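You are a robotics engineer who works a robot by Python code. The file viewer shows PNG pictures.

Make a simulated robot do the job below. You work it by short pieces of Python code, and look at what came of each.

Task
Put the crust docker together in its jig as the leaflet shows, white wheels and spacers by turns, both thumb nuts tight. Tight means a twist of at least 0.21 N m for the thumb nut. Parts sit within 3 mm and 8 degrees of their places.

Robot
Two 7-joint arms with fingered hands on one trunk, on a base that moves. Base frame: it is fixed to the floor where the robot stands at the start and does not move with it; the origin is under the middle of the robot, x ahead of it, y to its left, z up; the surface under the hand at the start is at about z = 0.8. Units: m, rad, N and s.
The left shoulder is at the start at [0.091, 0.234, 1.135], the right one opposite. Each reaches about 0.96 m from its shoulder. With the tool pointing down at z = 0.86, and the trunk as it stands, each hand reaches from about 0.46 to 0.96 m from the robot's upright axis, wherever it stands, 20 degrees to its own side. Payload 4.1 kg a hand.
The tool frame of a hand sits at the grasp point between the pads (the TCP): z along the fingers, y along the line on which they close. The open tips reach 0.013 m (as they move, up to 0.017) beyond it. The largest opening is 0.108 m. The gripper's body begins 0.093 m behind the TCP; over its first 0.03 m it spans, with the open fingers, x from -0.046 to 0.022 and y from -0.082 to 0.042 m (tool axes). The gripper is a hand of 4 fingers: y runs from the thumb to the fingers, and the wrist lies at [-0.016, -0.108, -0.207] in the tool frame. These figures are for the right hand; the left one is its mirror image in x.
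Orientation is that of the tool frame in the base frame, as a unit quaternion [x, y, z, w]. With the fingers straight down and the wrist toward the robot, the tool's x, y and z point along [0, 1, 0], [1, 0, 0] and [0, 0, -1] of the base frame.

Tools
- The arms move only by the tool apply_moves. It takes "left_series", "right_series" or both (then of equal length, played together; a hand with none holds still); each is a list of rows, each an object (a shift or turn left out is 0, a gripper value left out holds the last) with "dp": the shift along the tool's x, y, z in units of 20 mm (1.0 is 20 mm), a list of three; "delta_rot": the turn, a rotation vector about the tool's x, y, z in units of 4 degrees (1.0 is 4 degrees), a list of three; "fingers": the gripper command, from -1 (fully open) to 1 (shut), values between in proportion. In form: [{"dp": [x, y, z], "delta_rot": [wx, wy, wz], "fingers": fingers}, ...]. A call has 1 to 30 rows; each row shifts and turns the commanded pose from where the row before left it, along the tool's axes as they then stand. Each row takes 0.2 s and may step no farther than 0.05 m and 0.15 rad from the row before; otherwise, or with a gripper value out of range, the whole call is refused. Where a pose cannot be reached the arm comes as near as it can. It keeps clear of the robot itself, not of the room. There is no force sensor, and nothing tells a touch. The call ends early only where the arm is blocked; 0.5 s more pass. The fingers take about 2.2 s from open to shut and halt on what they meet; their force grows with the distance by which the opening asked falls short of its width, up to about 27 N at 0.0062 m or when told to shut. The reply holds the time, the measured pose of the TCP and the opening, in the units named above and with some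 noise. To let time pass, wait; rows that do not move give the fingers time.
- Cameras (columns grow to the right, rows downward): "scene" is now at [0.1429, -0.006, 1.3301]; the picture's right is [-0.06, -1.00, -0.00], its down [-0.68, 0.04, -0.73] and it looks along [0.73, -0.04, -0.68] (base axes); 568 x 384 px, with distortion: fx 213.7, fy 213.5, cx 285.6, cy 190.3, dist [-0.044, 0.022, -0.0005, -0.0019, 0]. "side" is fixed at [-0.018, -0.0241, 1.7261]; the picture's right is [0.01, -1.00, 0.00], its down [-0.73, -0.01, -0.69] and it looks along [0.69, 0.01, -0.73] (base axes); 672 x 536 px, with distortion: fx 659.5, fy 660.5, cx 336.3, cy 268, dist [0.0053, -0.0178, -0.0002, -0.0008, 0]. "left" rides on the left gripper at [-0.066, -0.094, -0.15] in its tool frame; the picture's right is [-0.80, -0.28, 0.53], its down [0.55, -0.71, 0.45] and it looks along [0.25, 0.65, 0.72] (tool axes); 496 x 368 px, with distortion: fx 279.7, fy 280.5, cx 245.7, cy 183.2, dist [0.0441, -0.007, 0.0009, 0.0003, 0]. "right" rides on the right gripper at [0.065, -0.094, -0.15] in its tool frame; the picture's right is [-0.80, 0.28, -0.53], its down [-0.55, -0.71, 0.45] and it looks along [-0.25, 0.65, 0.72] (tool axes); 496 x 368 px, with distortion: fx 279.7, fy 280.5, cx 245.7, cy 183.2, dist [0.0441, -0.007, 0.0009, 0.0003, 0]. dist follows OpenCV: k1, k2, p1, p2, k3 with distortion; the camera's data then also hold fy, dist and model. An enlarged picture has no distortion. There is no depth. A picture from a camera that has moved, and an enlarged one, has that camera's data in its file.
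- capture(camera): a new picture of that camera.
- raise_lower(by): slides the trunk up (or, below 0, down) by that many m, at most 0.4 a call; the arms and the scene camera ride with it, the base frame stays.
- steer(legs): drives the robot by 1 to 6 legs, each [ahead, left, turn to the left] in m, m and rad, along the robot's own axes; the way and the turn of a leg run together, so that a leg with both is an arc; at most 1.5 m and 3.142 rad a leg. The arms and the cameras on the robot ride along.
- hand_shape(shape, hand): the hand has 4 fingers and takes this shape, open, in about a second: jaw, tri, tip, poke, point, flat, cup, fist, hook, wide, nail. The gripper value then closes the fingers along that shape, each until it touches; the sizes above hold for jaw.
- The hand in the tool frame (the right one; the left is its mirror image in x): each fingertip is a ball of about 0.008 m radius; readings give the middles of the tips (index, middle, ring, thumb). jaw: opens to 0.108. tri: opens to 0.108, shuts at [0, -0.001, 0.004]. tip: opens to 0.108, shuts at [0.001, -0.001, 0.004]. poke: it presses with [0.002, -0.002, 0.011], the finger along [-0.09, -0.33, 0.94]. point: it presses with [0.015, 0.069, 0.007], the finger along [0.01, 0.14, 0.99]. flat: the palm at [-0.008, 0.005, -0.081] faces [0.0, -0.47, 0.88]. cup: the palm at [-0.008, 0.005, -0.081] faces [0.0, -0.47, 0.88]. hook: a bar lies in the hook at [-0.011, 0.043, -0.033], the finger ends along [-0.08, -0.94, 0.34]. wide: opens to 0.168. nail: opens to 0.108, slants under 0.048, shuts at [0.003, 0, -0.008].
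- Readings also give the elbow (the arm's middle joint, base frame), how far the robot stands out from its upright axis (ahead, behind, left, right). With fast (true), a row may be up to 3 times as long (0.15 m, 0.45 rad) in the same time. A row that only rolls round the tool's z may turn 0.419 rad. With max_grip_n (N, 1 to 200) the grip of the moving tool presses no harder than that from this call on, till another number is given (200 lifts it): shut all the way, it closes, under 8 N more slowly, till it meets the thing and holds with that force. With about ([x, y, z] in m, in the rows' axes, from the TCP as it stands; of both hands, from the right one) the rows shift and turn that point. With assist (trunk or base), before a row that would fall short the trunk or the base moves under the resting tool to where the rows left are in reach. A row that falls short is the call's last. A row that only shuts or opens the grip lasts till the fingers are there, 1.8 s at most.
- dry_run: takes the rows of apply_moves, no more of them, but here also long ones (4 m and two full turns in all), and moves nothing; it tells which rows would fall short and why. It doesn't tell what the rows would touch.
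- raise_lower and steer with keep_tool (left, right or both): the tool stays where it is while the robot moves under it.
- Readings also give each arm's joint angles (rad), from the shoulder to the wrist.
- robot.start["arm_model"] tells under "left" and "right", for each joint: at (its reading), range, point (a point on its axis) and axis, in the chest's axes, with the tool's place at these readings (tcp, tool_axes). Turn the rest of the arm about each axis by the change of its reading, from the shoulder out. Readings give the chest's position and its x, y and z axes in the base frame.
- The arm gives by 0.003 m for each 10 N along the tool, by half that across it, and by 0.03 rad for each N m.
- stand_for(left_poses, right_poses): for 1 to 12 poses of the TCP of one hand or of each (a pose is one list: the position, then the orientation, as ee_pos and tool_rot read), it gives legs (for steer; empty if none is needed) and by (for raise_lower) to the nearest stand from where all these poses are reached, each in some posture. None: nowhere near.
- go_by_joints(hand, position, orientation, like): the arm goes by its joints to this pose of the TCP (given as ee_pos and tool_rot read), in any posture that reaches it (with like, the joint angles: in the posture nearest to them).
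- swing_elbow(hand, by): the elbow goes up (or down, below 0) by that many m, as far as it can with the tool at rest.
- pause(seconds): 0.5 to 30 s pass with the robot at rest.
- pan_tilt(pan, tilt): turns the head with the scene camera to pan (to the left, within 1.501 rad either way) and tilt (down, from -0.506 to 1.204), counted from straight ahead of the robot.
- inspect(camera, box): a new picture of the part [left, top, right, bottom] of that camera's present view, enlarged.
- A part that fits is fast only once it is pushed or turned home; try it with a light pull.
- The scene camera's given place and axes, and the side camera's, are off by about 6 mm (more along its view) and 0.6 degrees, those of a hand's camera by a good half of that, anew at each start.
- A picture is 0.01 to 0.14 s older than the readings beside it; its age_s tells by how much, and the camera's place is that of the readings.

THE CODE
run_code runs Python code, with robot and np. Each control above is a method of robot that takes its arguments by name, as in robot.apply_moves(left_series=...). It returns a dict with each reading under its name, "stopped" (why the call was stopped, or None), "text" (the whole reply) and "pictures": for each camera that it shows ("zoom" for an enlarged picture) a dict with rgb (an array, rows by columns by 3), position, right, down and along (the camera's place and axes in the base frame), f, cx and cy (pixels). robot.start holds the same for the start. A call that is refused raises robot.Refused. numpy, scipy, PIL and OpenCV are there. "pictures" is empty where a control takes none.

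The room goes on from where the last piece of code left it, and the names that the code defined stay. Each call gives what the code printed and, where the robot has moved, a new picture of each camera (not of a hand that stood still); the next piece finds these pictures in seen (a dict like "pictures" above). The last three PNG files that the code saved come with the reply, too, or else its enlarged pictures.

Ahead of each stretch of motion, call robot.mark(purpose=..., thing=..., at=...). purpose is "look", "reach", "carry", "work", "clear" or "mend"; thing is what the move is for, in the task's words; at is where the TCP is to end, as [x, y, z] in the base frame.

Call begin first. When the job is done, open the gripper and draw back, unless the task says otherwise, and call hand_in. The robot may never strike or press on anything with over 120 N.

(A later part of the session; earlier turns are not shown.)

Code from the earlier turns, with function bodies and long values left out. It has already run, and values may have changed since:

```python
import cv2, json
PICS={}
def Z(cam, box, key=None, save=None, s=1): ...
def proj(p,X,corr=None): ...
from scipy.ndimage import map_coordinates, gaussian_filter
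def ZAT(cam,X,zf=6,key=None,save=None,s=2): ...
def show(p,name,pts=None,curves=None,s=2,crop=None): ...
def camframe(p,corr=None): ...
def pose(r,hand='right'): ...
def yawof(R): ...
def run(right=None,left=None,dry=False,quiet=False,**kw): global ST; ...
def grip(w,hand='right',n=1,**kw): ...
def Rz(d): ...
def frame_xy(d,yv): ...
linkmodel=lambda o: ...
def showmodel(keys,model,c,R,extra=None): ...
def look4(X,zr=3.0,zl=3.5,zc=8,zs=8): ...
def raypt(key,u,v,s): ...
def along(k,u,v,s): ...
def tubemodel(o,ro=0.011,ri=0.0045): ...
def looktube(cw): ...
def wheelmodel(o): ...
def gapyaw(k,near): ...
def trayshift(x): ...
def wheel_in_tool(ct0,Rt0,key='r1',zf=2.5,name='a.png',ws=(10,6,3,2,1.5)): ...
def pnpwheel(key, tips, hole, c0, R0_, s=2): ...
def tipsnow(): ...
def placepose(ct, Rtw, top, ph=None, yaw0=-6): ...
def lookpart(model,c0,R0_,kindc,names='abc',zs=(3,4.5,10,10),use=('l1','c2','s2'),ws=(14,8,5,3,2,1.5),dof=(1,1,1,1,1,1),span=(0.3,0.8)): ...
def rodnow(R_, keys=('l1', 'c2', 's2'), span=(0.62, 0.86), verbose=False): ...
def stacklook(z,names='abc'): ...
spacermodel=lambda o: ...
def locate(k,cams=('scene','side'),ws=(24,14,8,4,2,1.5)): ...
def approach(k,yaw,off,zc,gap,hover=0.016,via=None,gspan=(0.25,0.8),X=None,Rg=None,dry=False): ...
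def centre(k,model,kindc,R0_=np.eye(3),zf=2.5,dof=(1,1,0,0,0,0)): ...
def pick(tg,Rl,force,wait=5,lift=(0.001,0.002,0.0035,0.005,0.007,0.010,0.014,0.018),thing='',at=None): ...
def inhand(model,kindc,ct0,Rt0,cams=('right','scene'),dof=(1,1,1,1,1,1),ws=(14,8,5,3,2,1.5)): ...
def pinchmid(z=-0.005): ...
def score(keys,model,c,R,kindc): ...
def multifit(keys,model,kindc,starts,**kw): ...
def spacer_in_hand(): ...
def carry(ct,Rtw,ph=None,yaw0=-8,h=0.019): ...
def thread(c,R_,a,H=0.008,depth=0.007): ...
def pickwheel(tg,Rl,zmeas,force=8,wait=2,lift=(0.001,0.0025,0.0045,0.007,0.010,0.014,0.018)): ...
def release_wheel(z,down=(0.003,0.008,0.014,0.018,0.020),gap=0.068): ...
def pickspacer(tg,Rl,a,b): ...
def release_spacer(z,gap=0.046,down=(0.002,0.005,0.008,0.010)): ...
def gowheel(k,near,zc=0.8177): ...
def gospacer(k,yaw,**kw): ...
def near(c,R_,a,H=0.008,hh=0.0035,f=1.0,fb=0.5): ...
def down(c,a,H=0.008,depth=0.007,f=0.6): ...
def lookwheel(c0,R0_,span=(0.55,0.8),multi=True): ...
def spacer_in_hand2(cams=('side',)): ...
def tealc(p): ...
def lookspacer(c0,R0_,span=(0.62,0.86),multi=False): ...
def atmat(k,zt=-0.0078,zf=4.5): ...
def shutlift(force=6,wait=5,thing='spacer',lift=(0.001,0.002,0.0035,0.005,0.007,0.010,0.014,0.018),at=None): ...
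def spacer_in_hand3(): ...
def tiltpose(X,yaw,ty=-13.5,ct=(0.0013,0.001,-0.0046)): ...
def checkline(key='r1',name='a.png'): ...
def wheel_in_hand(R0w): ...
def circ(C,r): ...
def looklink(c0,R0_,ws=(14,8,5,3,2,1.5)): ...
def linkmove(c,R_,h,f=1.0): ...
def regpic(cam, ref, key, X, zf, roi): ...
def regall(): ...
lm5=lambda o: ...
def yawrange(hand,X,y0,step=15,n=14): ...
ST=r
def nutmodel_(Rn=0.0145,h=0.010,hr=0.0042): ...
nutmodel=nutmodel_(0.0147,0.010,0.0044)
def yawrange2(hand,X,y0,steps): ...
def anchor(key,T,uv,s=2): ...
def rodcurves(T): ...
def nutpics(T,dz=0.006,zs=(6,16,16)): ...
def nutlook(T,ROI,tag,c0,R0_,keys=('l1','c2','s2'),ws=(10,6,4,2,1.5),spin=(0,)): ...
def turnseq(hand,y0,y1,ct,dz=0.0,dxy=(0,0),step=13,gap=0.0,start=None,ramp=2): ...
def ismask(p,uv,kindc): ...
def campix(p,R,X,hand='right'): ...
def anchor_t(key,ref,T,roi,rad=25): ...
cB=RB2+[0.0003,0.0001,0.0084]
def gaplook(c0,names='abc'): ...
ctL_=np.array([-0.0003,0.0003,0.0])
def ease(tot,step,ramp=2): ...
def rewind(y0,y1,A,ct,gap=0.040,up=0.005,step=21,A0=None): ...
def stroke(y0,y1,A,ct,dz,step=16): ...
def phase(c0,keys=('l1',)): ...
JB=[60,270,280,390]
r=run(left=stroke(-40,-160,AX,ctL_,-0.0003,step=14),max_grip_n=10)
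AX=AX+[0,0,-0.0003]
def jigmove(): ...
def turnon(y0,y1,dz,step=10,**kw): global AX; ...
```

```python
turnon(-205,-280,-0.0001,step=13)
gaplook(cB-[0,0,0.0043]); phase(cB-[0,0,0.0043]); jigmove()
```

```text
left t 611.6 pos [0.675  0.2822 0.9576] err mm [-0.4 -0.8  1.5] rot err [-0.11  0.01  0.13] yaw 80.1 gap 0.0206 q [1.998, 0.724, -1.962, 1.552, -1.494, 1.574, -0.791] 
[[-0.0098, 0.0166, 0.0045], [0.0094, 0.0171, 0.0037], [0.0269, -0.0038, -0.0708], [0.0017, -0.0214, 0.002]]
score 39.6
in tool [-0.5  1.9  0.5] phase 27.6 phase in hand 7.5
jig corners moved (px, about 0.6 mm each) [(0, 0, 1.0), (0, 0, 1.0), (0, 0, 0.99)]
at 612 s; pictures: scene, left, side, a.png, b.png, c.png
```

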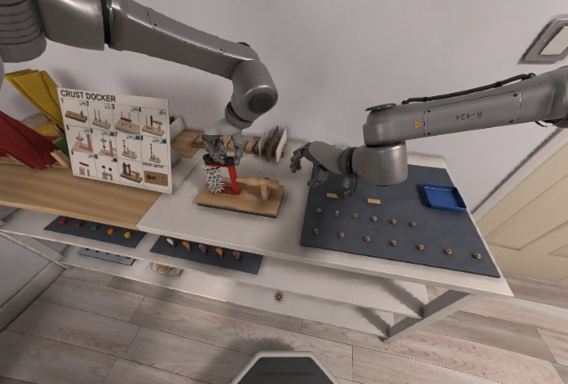

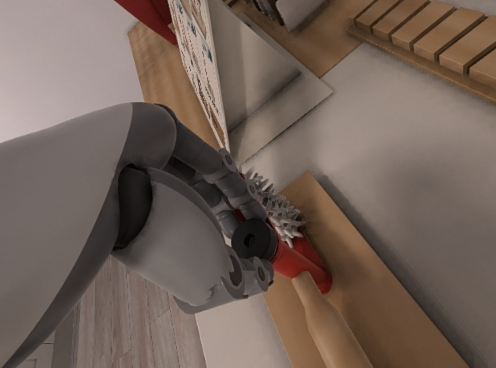

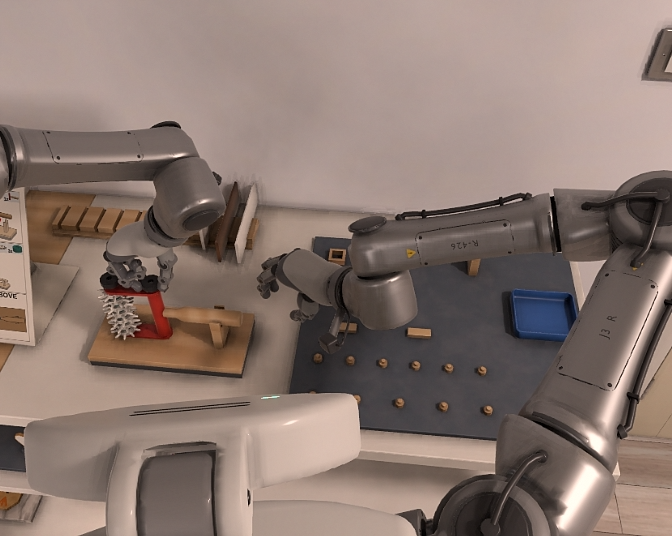

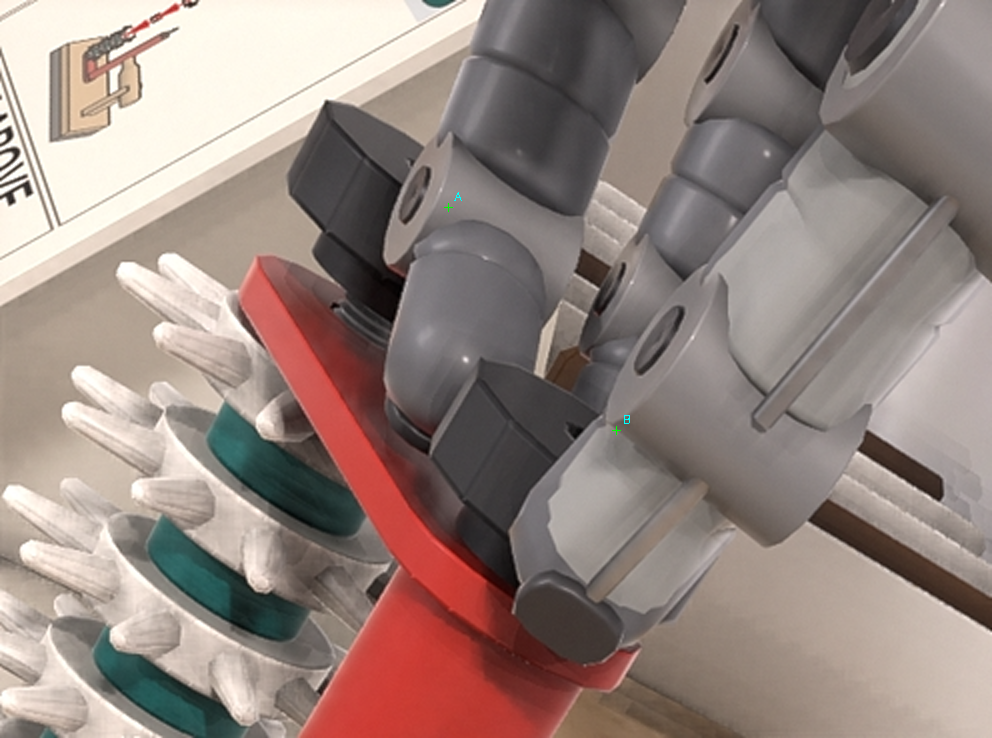

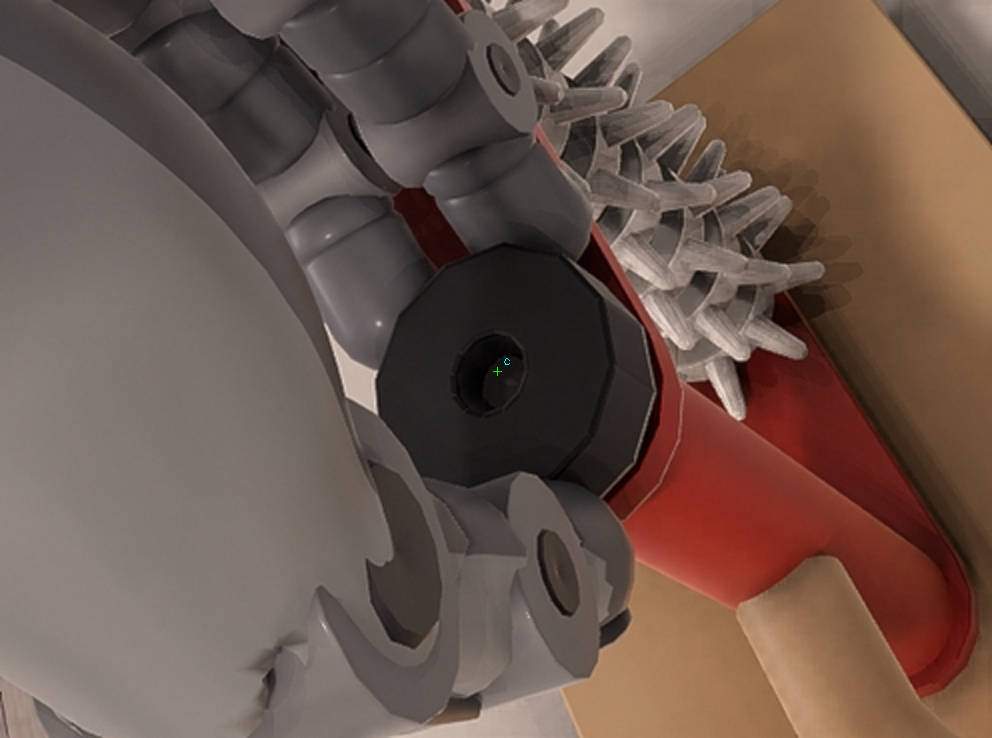

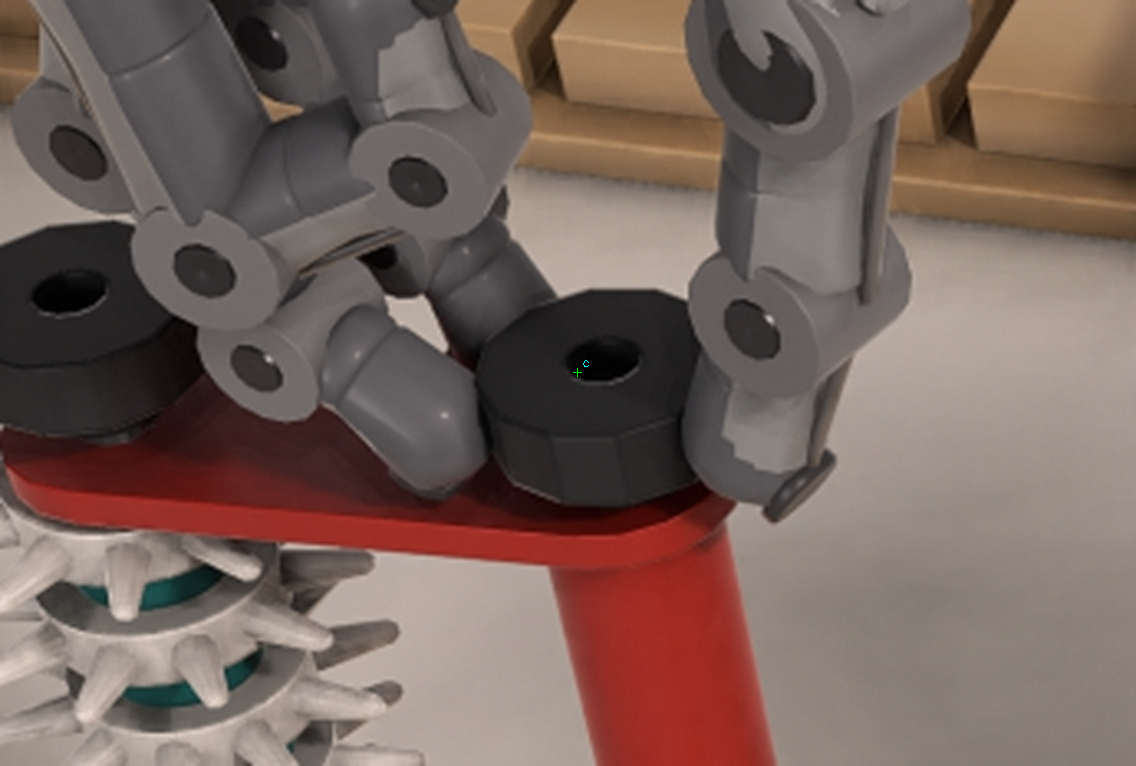

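```python
r=grip(0.0,'left',n=1,max_grip_n=18)
turnon(-280,-300,0.0,step=7)
gaplook(cB-[0,0,0.0043]); phase(cB-[0,0,0.0043]); jigmove()
```

```text
left t 612.4 pos [0.6751 0.2821 0.9577] err mm [-0.3 -0.9  1.6] rot err [0.25 0.21 0.02] yaw 80.0 gap 0.0199 q [1.998, 0.723, -1.962, 1.552, -1.492, 1.574, -0.791] 
[[-0.0098, 0.0166, 0.0045], [0.0094, 0.0154, 0.0047], [0.0269, -0.0038, -0.0708], [0.0017, -0.0214, 0.002]]
left t 613.9 pos [0.6746 0.2825 0.9576] err mm [-0.8 -0.7  1.5] rot err [ 0.    0.   -0.02] yaw 60.0 gap 0.0187 q [2.021, 0.798, -1.957, 1.695, -1.641, 1.426, -0.991] 
[[-0.0098, 0.0166, 0.0045], [0.0104, 0.0154, 0.004], [0.0269, -0.0038, -0.0708], [0.0017, -0.0214, 0.002]]
score 36.4
in tool [-0.   1.7  0.5] phase 22.5 phase in hand 22.5
jig corners moved (px, about 0.6 mm each) [(0, 0, 1.0), (0, 0, 1.0), (0, 0, 0.97)]
at 614 s; pictures: scene, left, side, a.png, b.png, c.png
```

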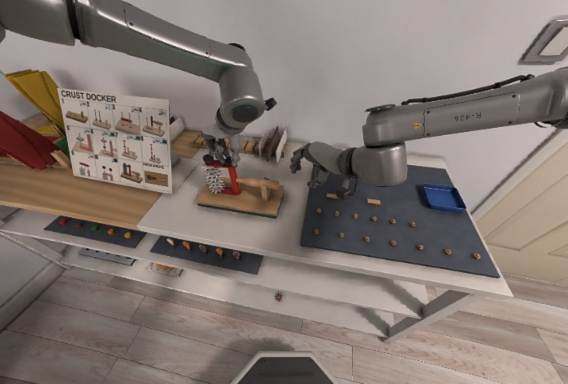

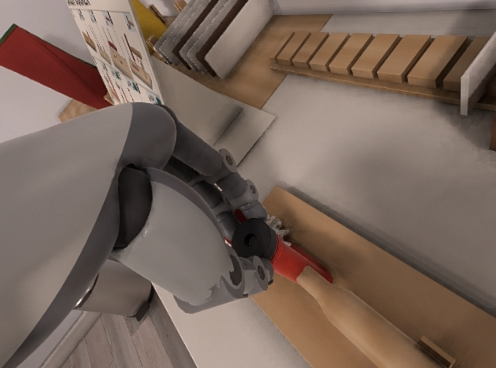

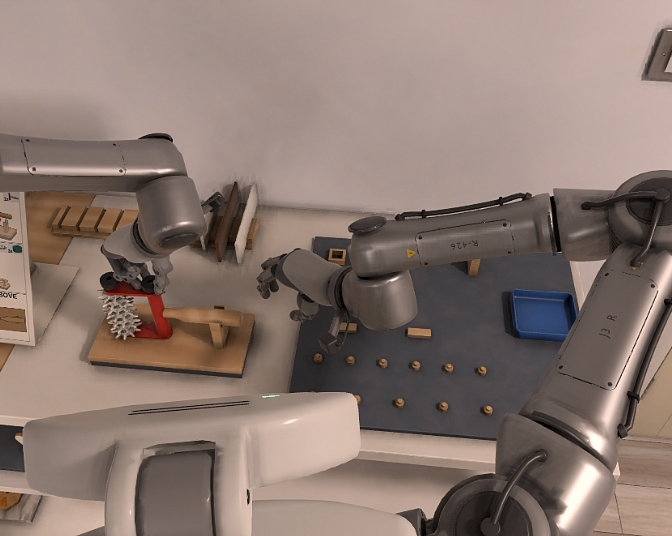

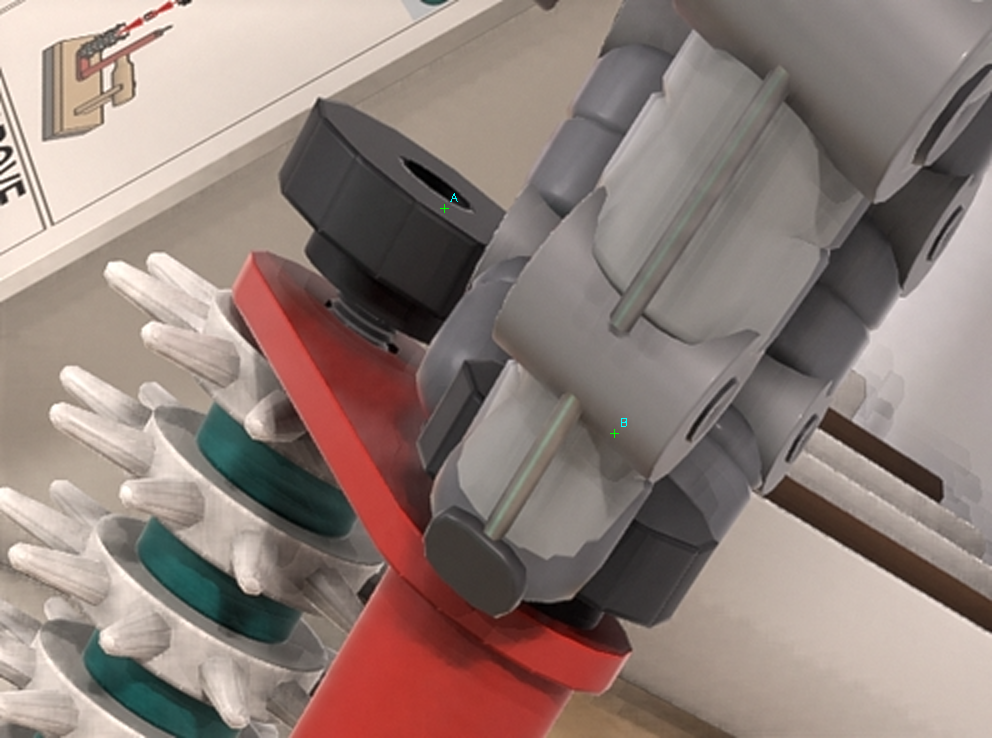

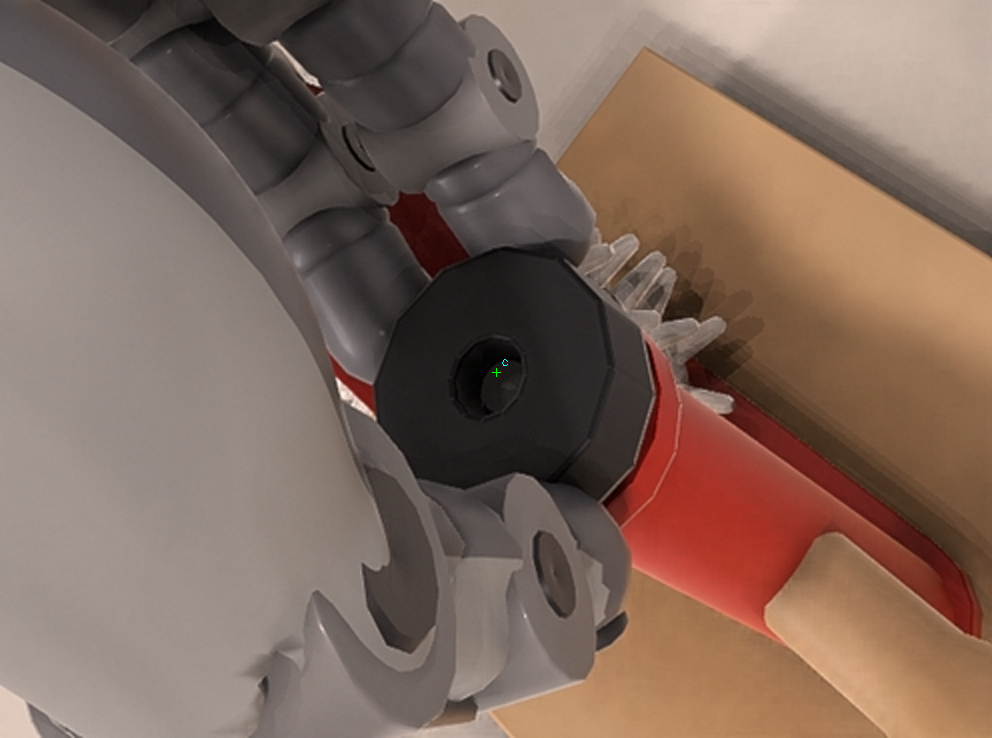

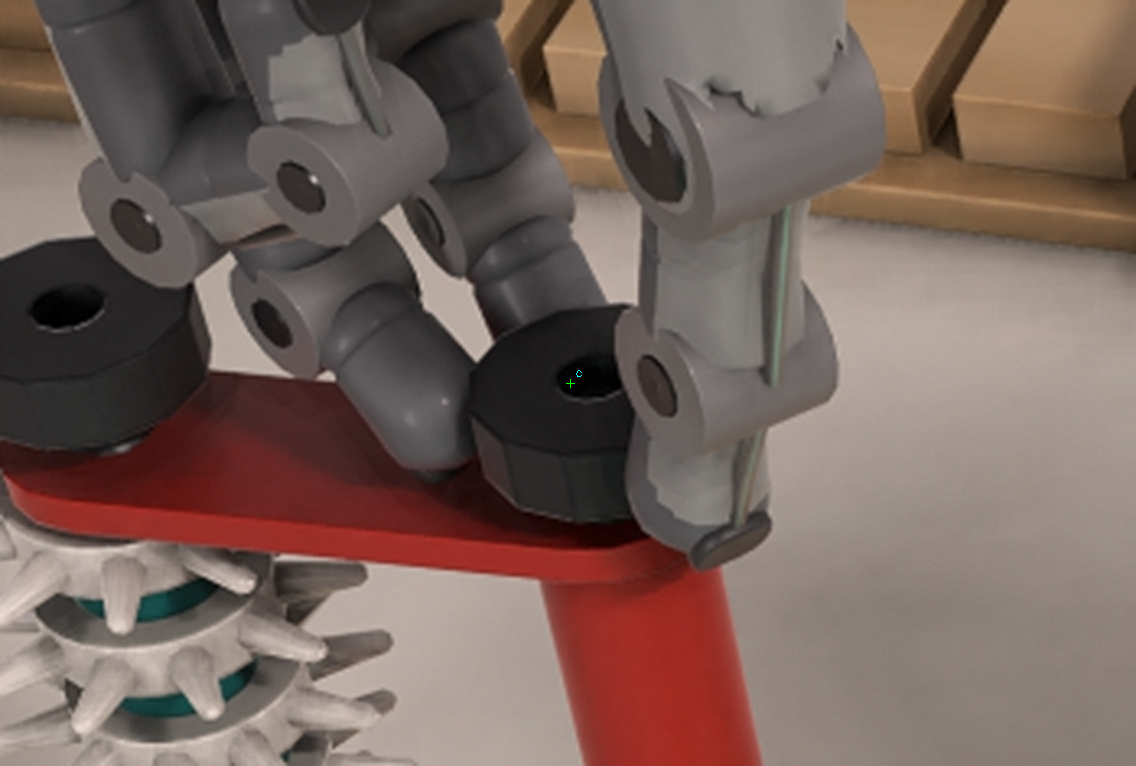

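```python
from scipy.ndimage import gaussian_filter
from scipy.optimize import minimize
def phase2(c0,key='l1',name=None,hand='left'):
    p=PICS[key]; g=np.log(cv2.cvtColor(p['rgb'],cv2.COLOR_RGB2GRAY).astype(float)+12)
    gx=gaussian_filter(g,0.9,order=(0,1)); gy=gaussian_filter(g,0.9,order=(1,0)); o=camframe(p)[0]
    def sc(x,ph,ret=False):
        c=np.array(c0)+[x[0]*1e-3,x[1]*1e-3,0]; R=Rz(ph); P,T,N=nutmodel(R.T@(o-c)); X=c+P@R.T; uv=proj(p,X); t=proj(p,X+1e-4*T@R.T)-uv; n=np.c_[t[:,1],-t[:,0]]; n/=np.linalg.norm(n,axis=1)[:,None]
        a=map_coordinates(gx,[uv[:,1],uv[:,0]],order=1)*n[:,0]+map_coordinates(gy,[uv[:,1],uv[:,0]],order=1)*n[:,1]
        return X if ret else np.sqrt(np.abs(a)+1e-3).mean()
    gr=np.arange(-3,3.01,0.25); best=max(((sc((a,b),ph),a,b) for a in gr for b in gr for ph in(0,15)))
    out=[]
    for ph in np.arange(0,30,1.0):
        s=minimize(lambda x:-sc(x,ph),best[1:],method='Nelder-Mead',options=dict(xatol=0.02,fatol=1e-5,initial_simplex=np.array(best[1:])+np.array([[0,0],[0.3,0],[0,0.3]]))); out.append((-s.fun,ph,s.x))
    v=np.array([o_[0] for o_ in out]); z=(v*np.exp(2j*np.pi*np.arange(30)/30)).sum(); ph=(np.degrees(np.angle(z))/12)%30
    x=out[int(round(ph))%30][2]; pm,Rm=pose(ST,hand)
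    print('phase %.1f (peak %d, contrast %.3f)'%(ph,v.argmax(),abs(z)/v.sum()),'in hand %.1f'%((ph-yawof(Rm))%30),'in tool',(Rm.T@(np.array(c0)+[*(x*1e-3),0]-pm)*1000).round(1))
    if name: show(p,name,None,[sc(x,ph,True)])
    return ph
phase2(cB-[0,0,0.0043],name='a.png')
ZAT('left',[cB-[0,0,0.0043]],5,'l2'); phase2(cB-[0,0,0.0043],'l2','b.png')
```

```text
phase 2.3 (peak 3, contrast 0.023) in hand 2.3 in tool [0.7 1.7 0.5]
phase 3.9 (peak 2, contrast 0.006) in hand 3.9 in tool [-0.1  1.7  0.5]
at 614 s; pictures: a.png, b.png
```

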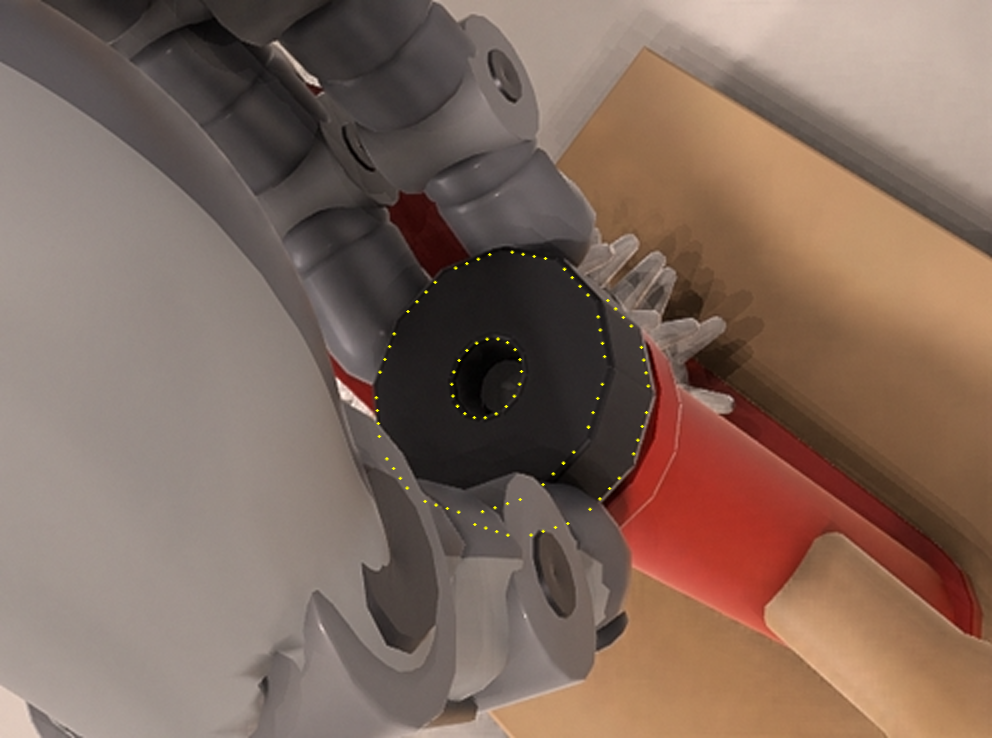

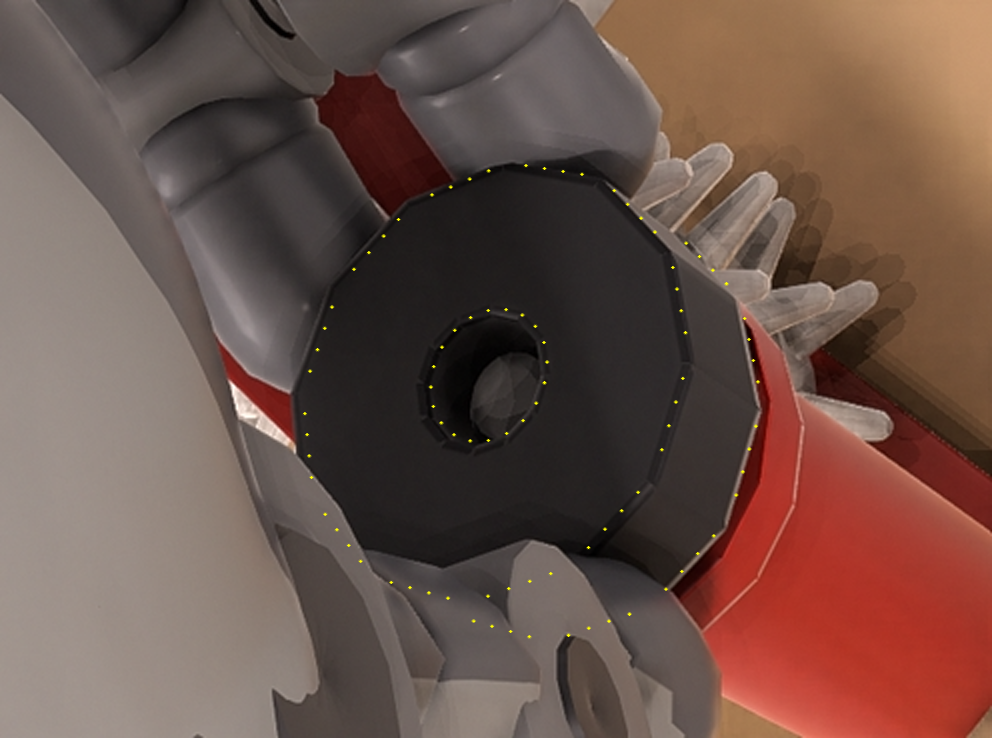

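```python
nutmodel0=nutmodel; nutmodel=nutmodel_(0.0152,0.0102,0.0046)
phase2(cB-[0,0,0.0043])
turnon(-300,-345,0.0,step=9)
gaplook(cB-[0,0,0.0045]); phase2(cB-[0,0,0.0045]); jigmove()
```

```text
phase 1.9 (peak 5, contrast 0.023) in hand 1.9 in tool [0.6 1.6 0.5]
left t 615.9 pos [0.6755 0.2829 0.9575] err mm [ 0.1 -0.6  1.4] rot err [-0.07 -0.09  0.11] yaw 15.1 gap 0.0189 q [2.0, 1.019, -1.932, 1.883, -1.861, 1.005, -1.6] 
[[-0.0098, 0.0166, 0.0045], [0.0087, 0.0161, 0.004], [0.0269, -0.0038, -0.0708], [0.0017, -0.0214, 0.002]]
phase 18.8 (peak 20, contrast 0.020) in hand 3.7 in tool [1.  0.9 0.6]
jig corners moved (px, about 0.6 mm each) [(0, 0, 1.0), (0, 0, 1.0), (-1, 0, 0.98)]
at 616 s; pictures: scene, left, side, a.png, b.png, c.png
```

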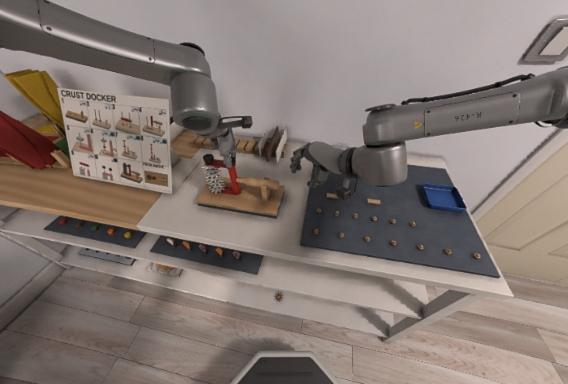

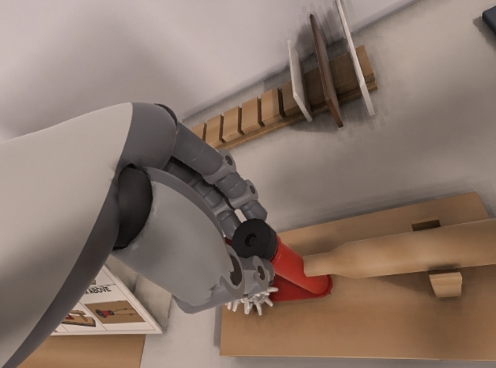

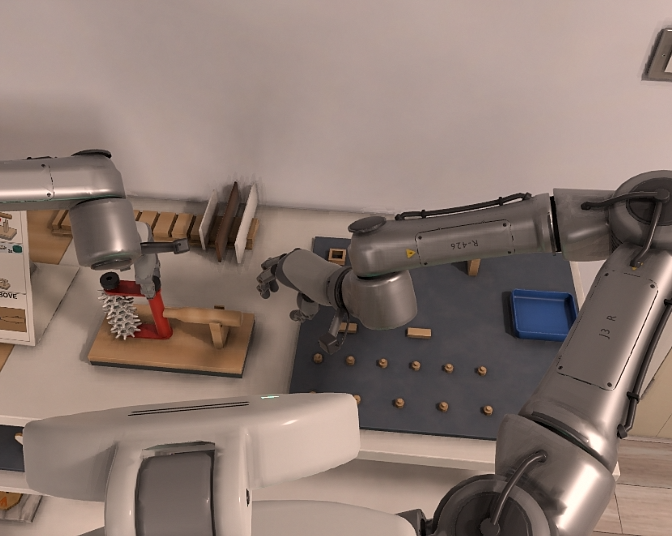

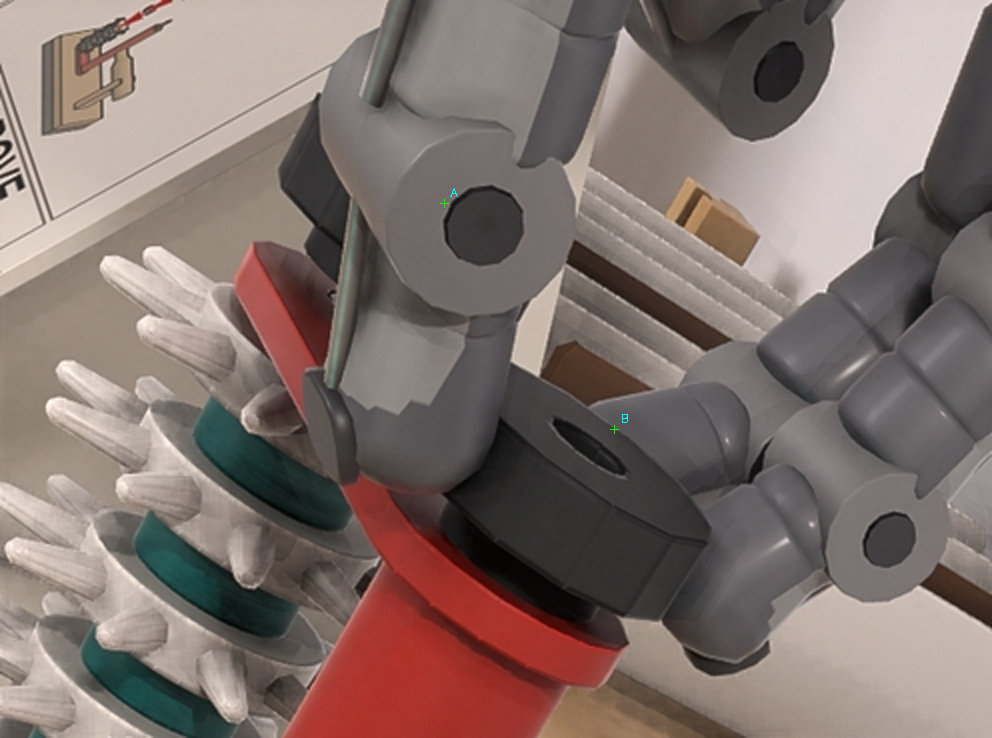

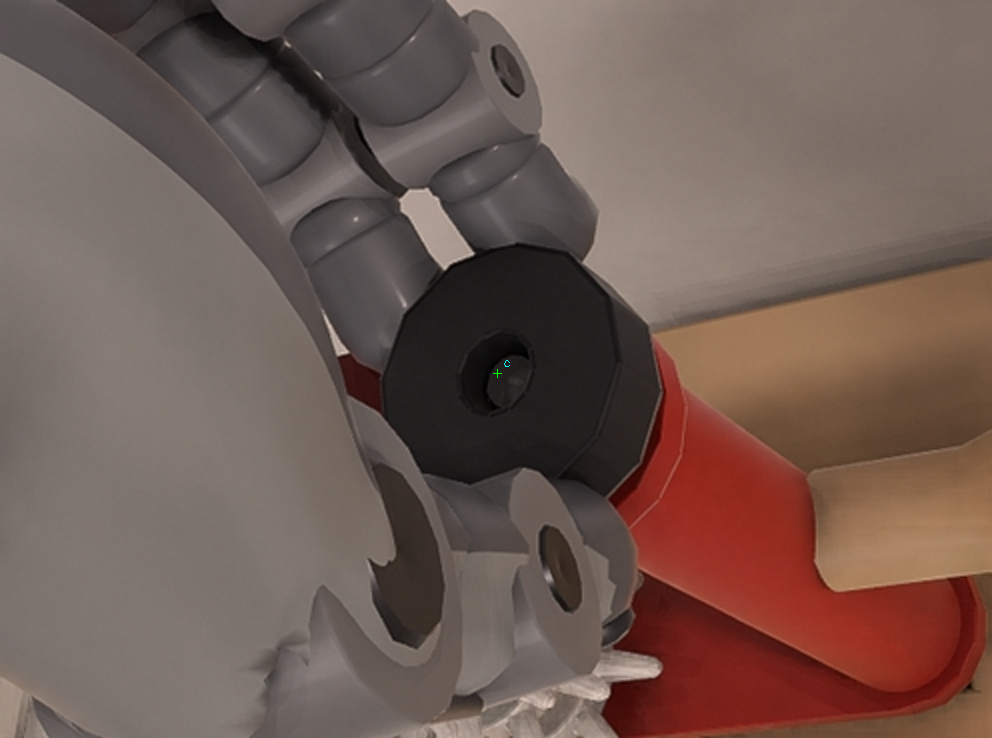

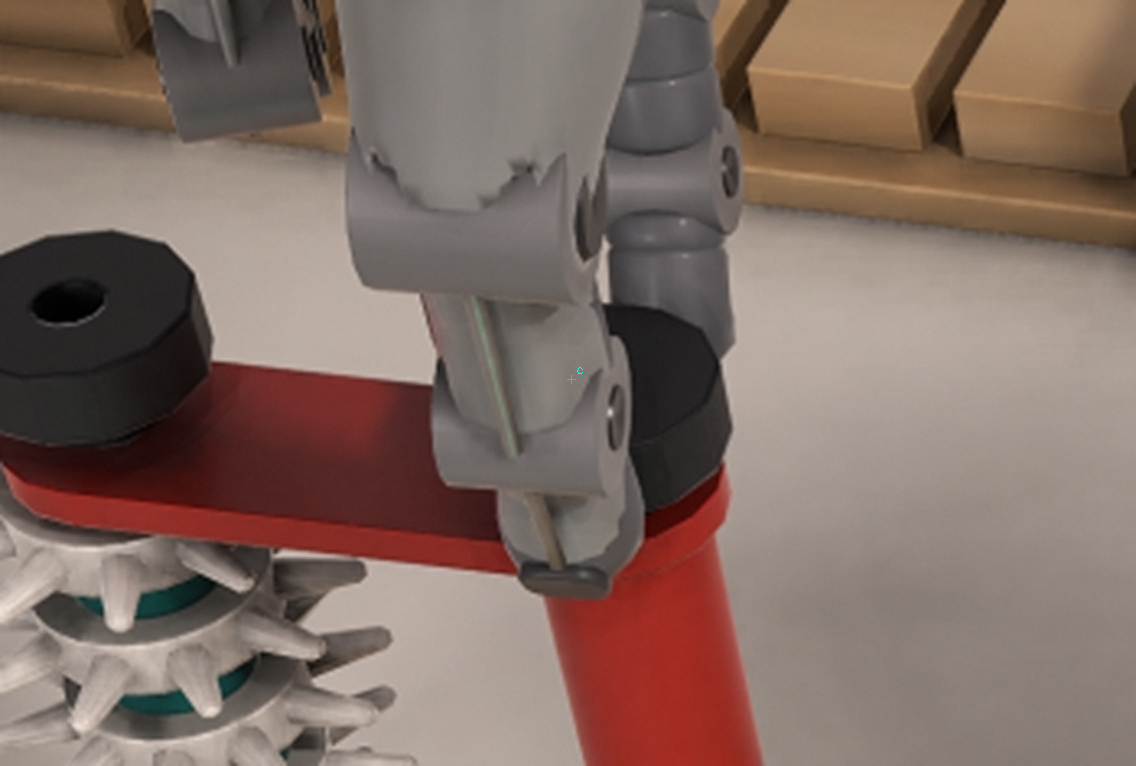

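```python
turnon(-345,-390,0.0,step=9)
gaplook(cB-[0,0,0.0046]); phase2(cB-[0,0,0.0046]); jigmove()
```

```text
left t 618.6 pos [0.6743 0.2827 0.9575] err mm [-1.4 -1.   1.4] rot err [-0.14 -0.21 -0.16] yaw -30.2 gap 0.0194 q [1.812, 1.197, -1.85, 1.792, -1.436, 0.592, -2.838] 
[[-0.0098, 0.0166, 0.0045], [0.01, 0.0157, 0.0043], [0.0269, -0.0038, -0.0708], [0.0017, -0.0214, 0.002]]
phase 29.0 (peak 3, contrast 0.015) in hand 29.1 in tool [-0.1  1.   0.7]
jig corners moved (px, about 0.6 mm each) [(0, 0, 1.0), (0, 0, 1.0), (-1, 0, 0.98)]
at 619 s; pictures: scene, left, side, a.png, b.png, c.png
```

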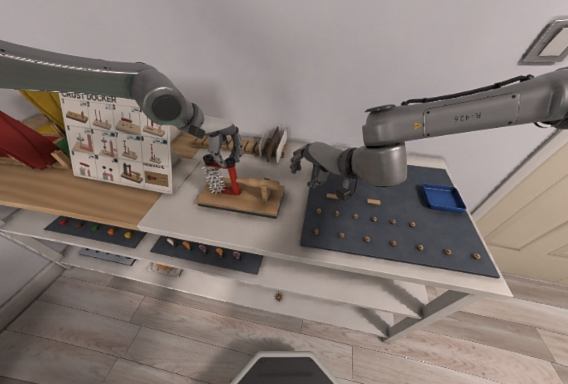

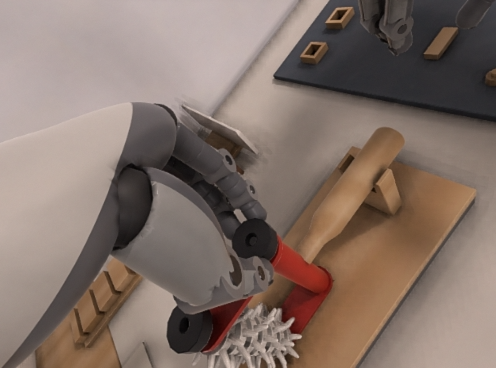

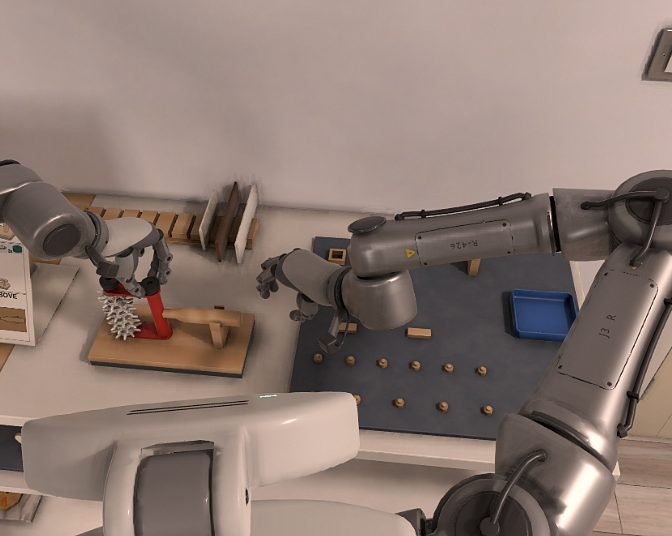

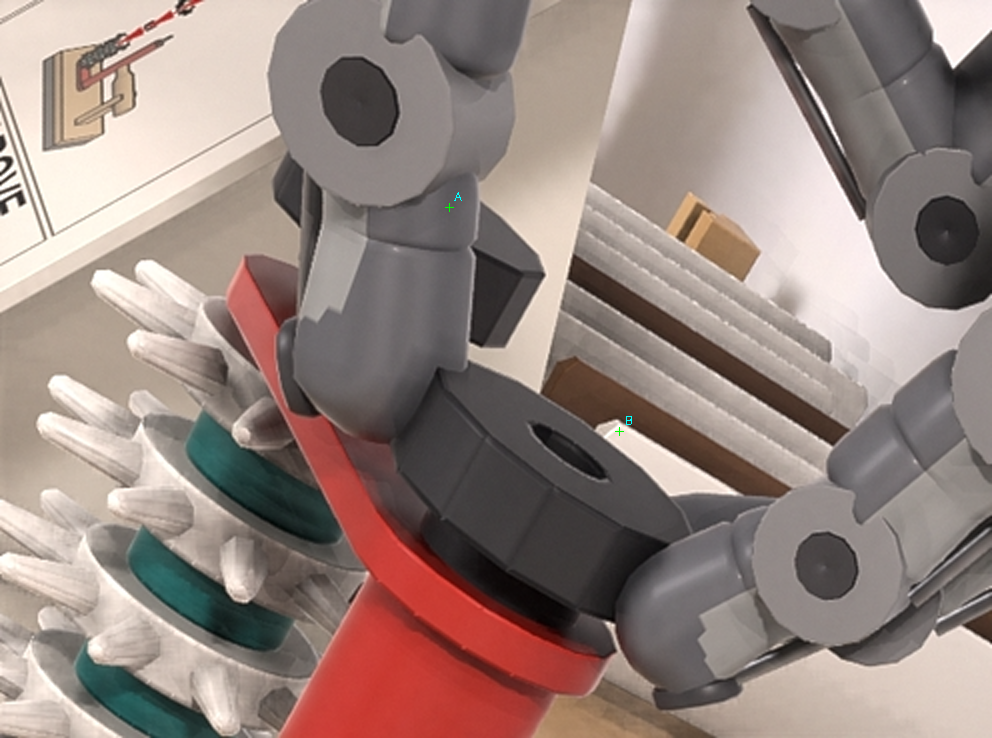

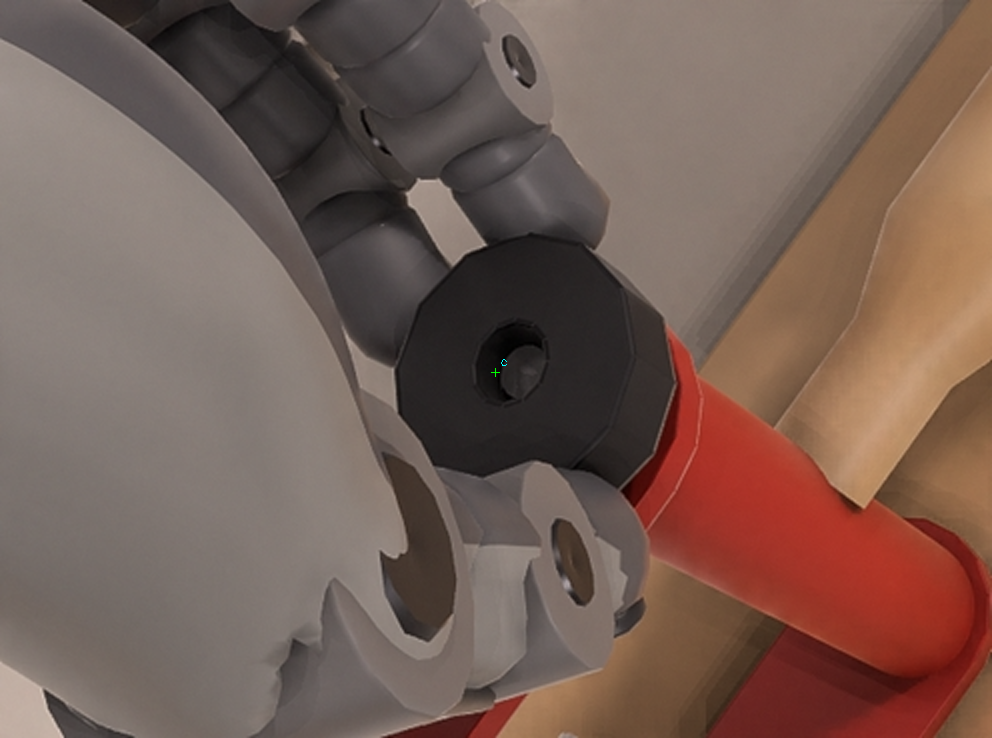

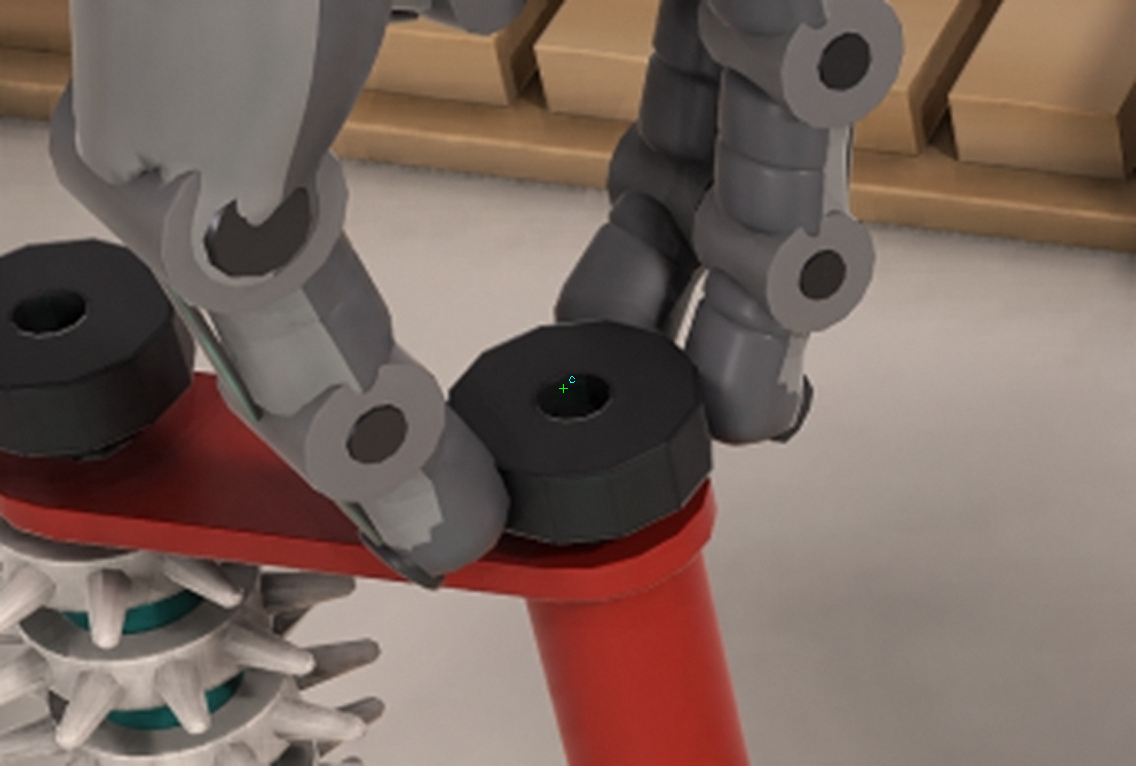

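```python
r=run(left=rewind(-390,-40,AX,ctL_)); print(r['left_fingertips'])
gaplook(cB-[0,0,0.0048]); phase2(cB-[0,0,0.0048]); PICS['r1B4']=PICS['r1']; PICS['l1B4']=PICS['l1']
r=run(left=stroke(-40,-115,AX,ctL_,-0.0001,step=11),max_grip_n=18); print(r['left_fingertips']); AX=AX+[0,0,-0.0001]
gaplook(cB-[0,0,0.005]); phase2(cB-[0,0,0.005]); jigmove(); show(PICS['l1B4'],'c.png')
```

```text
left t 624.5 pos [0.6748 0.2831 0.9585] err mm [-0.9 -0.6  2.4] rot err [-0.21 -0.1  -0.2 ] yaw -40.2 gap 0.0402 q [2.136, 1.075, -2.477, 1.847, -0.424, 0.215, 2.435] 
[[-0.0092, 0.0268, 0.0037], [0.01, 0.0283, 0.004], [0.0275, -0.0077, -0.0598], [0.0026, -0.0283, 0.0031]]
phase 2.3 (peak 0, contrast 0.033) in hand 12.5 in tool [1.4 0.9 1.9]
left t 628.0 pos [0.6764 0.2808 0.9571] err mm [ 0.2 -2.6  1.1] rot err [-0.39 -0.15 -0.07] yaw -115.1 gap 0.0201 q [1.745, 0.949, -1.976, 1.302, -0.398, 1.269, 1.278] 
[[-0.0098, 0.0168, 0.0041], [0.0091, 0.0171, 0.0049], [0.027, -0.0045, -0.0711], [0.0005, -0.0204, 0.0026]]
phase 17.2 (peak 17, contrast 0.015) in hand 12.2 in tool [-0.3  1.4  0.7]
jig corners moved (px, about 0.6 mm each) [(0, 0, 1.0), (0, 0, 1.0), (-1, 0, 0.99)]
at 628 s; pictures: scene, left, side, a.png, b.png, c.png
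```

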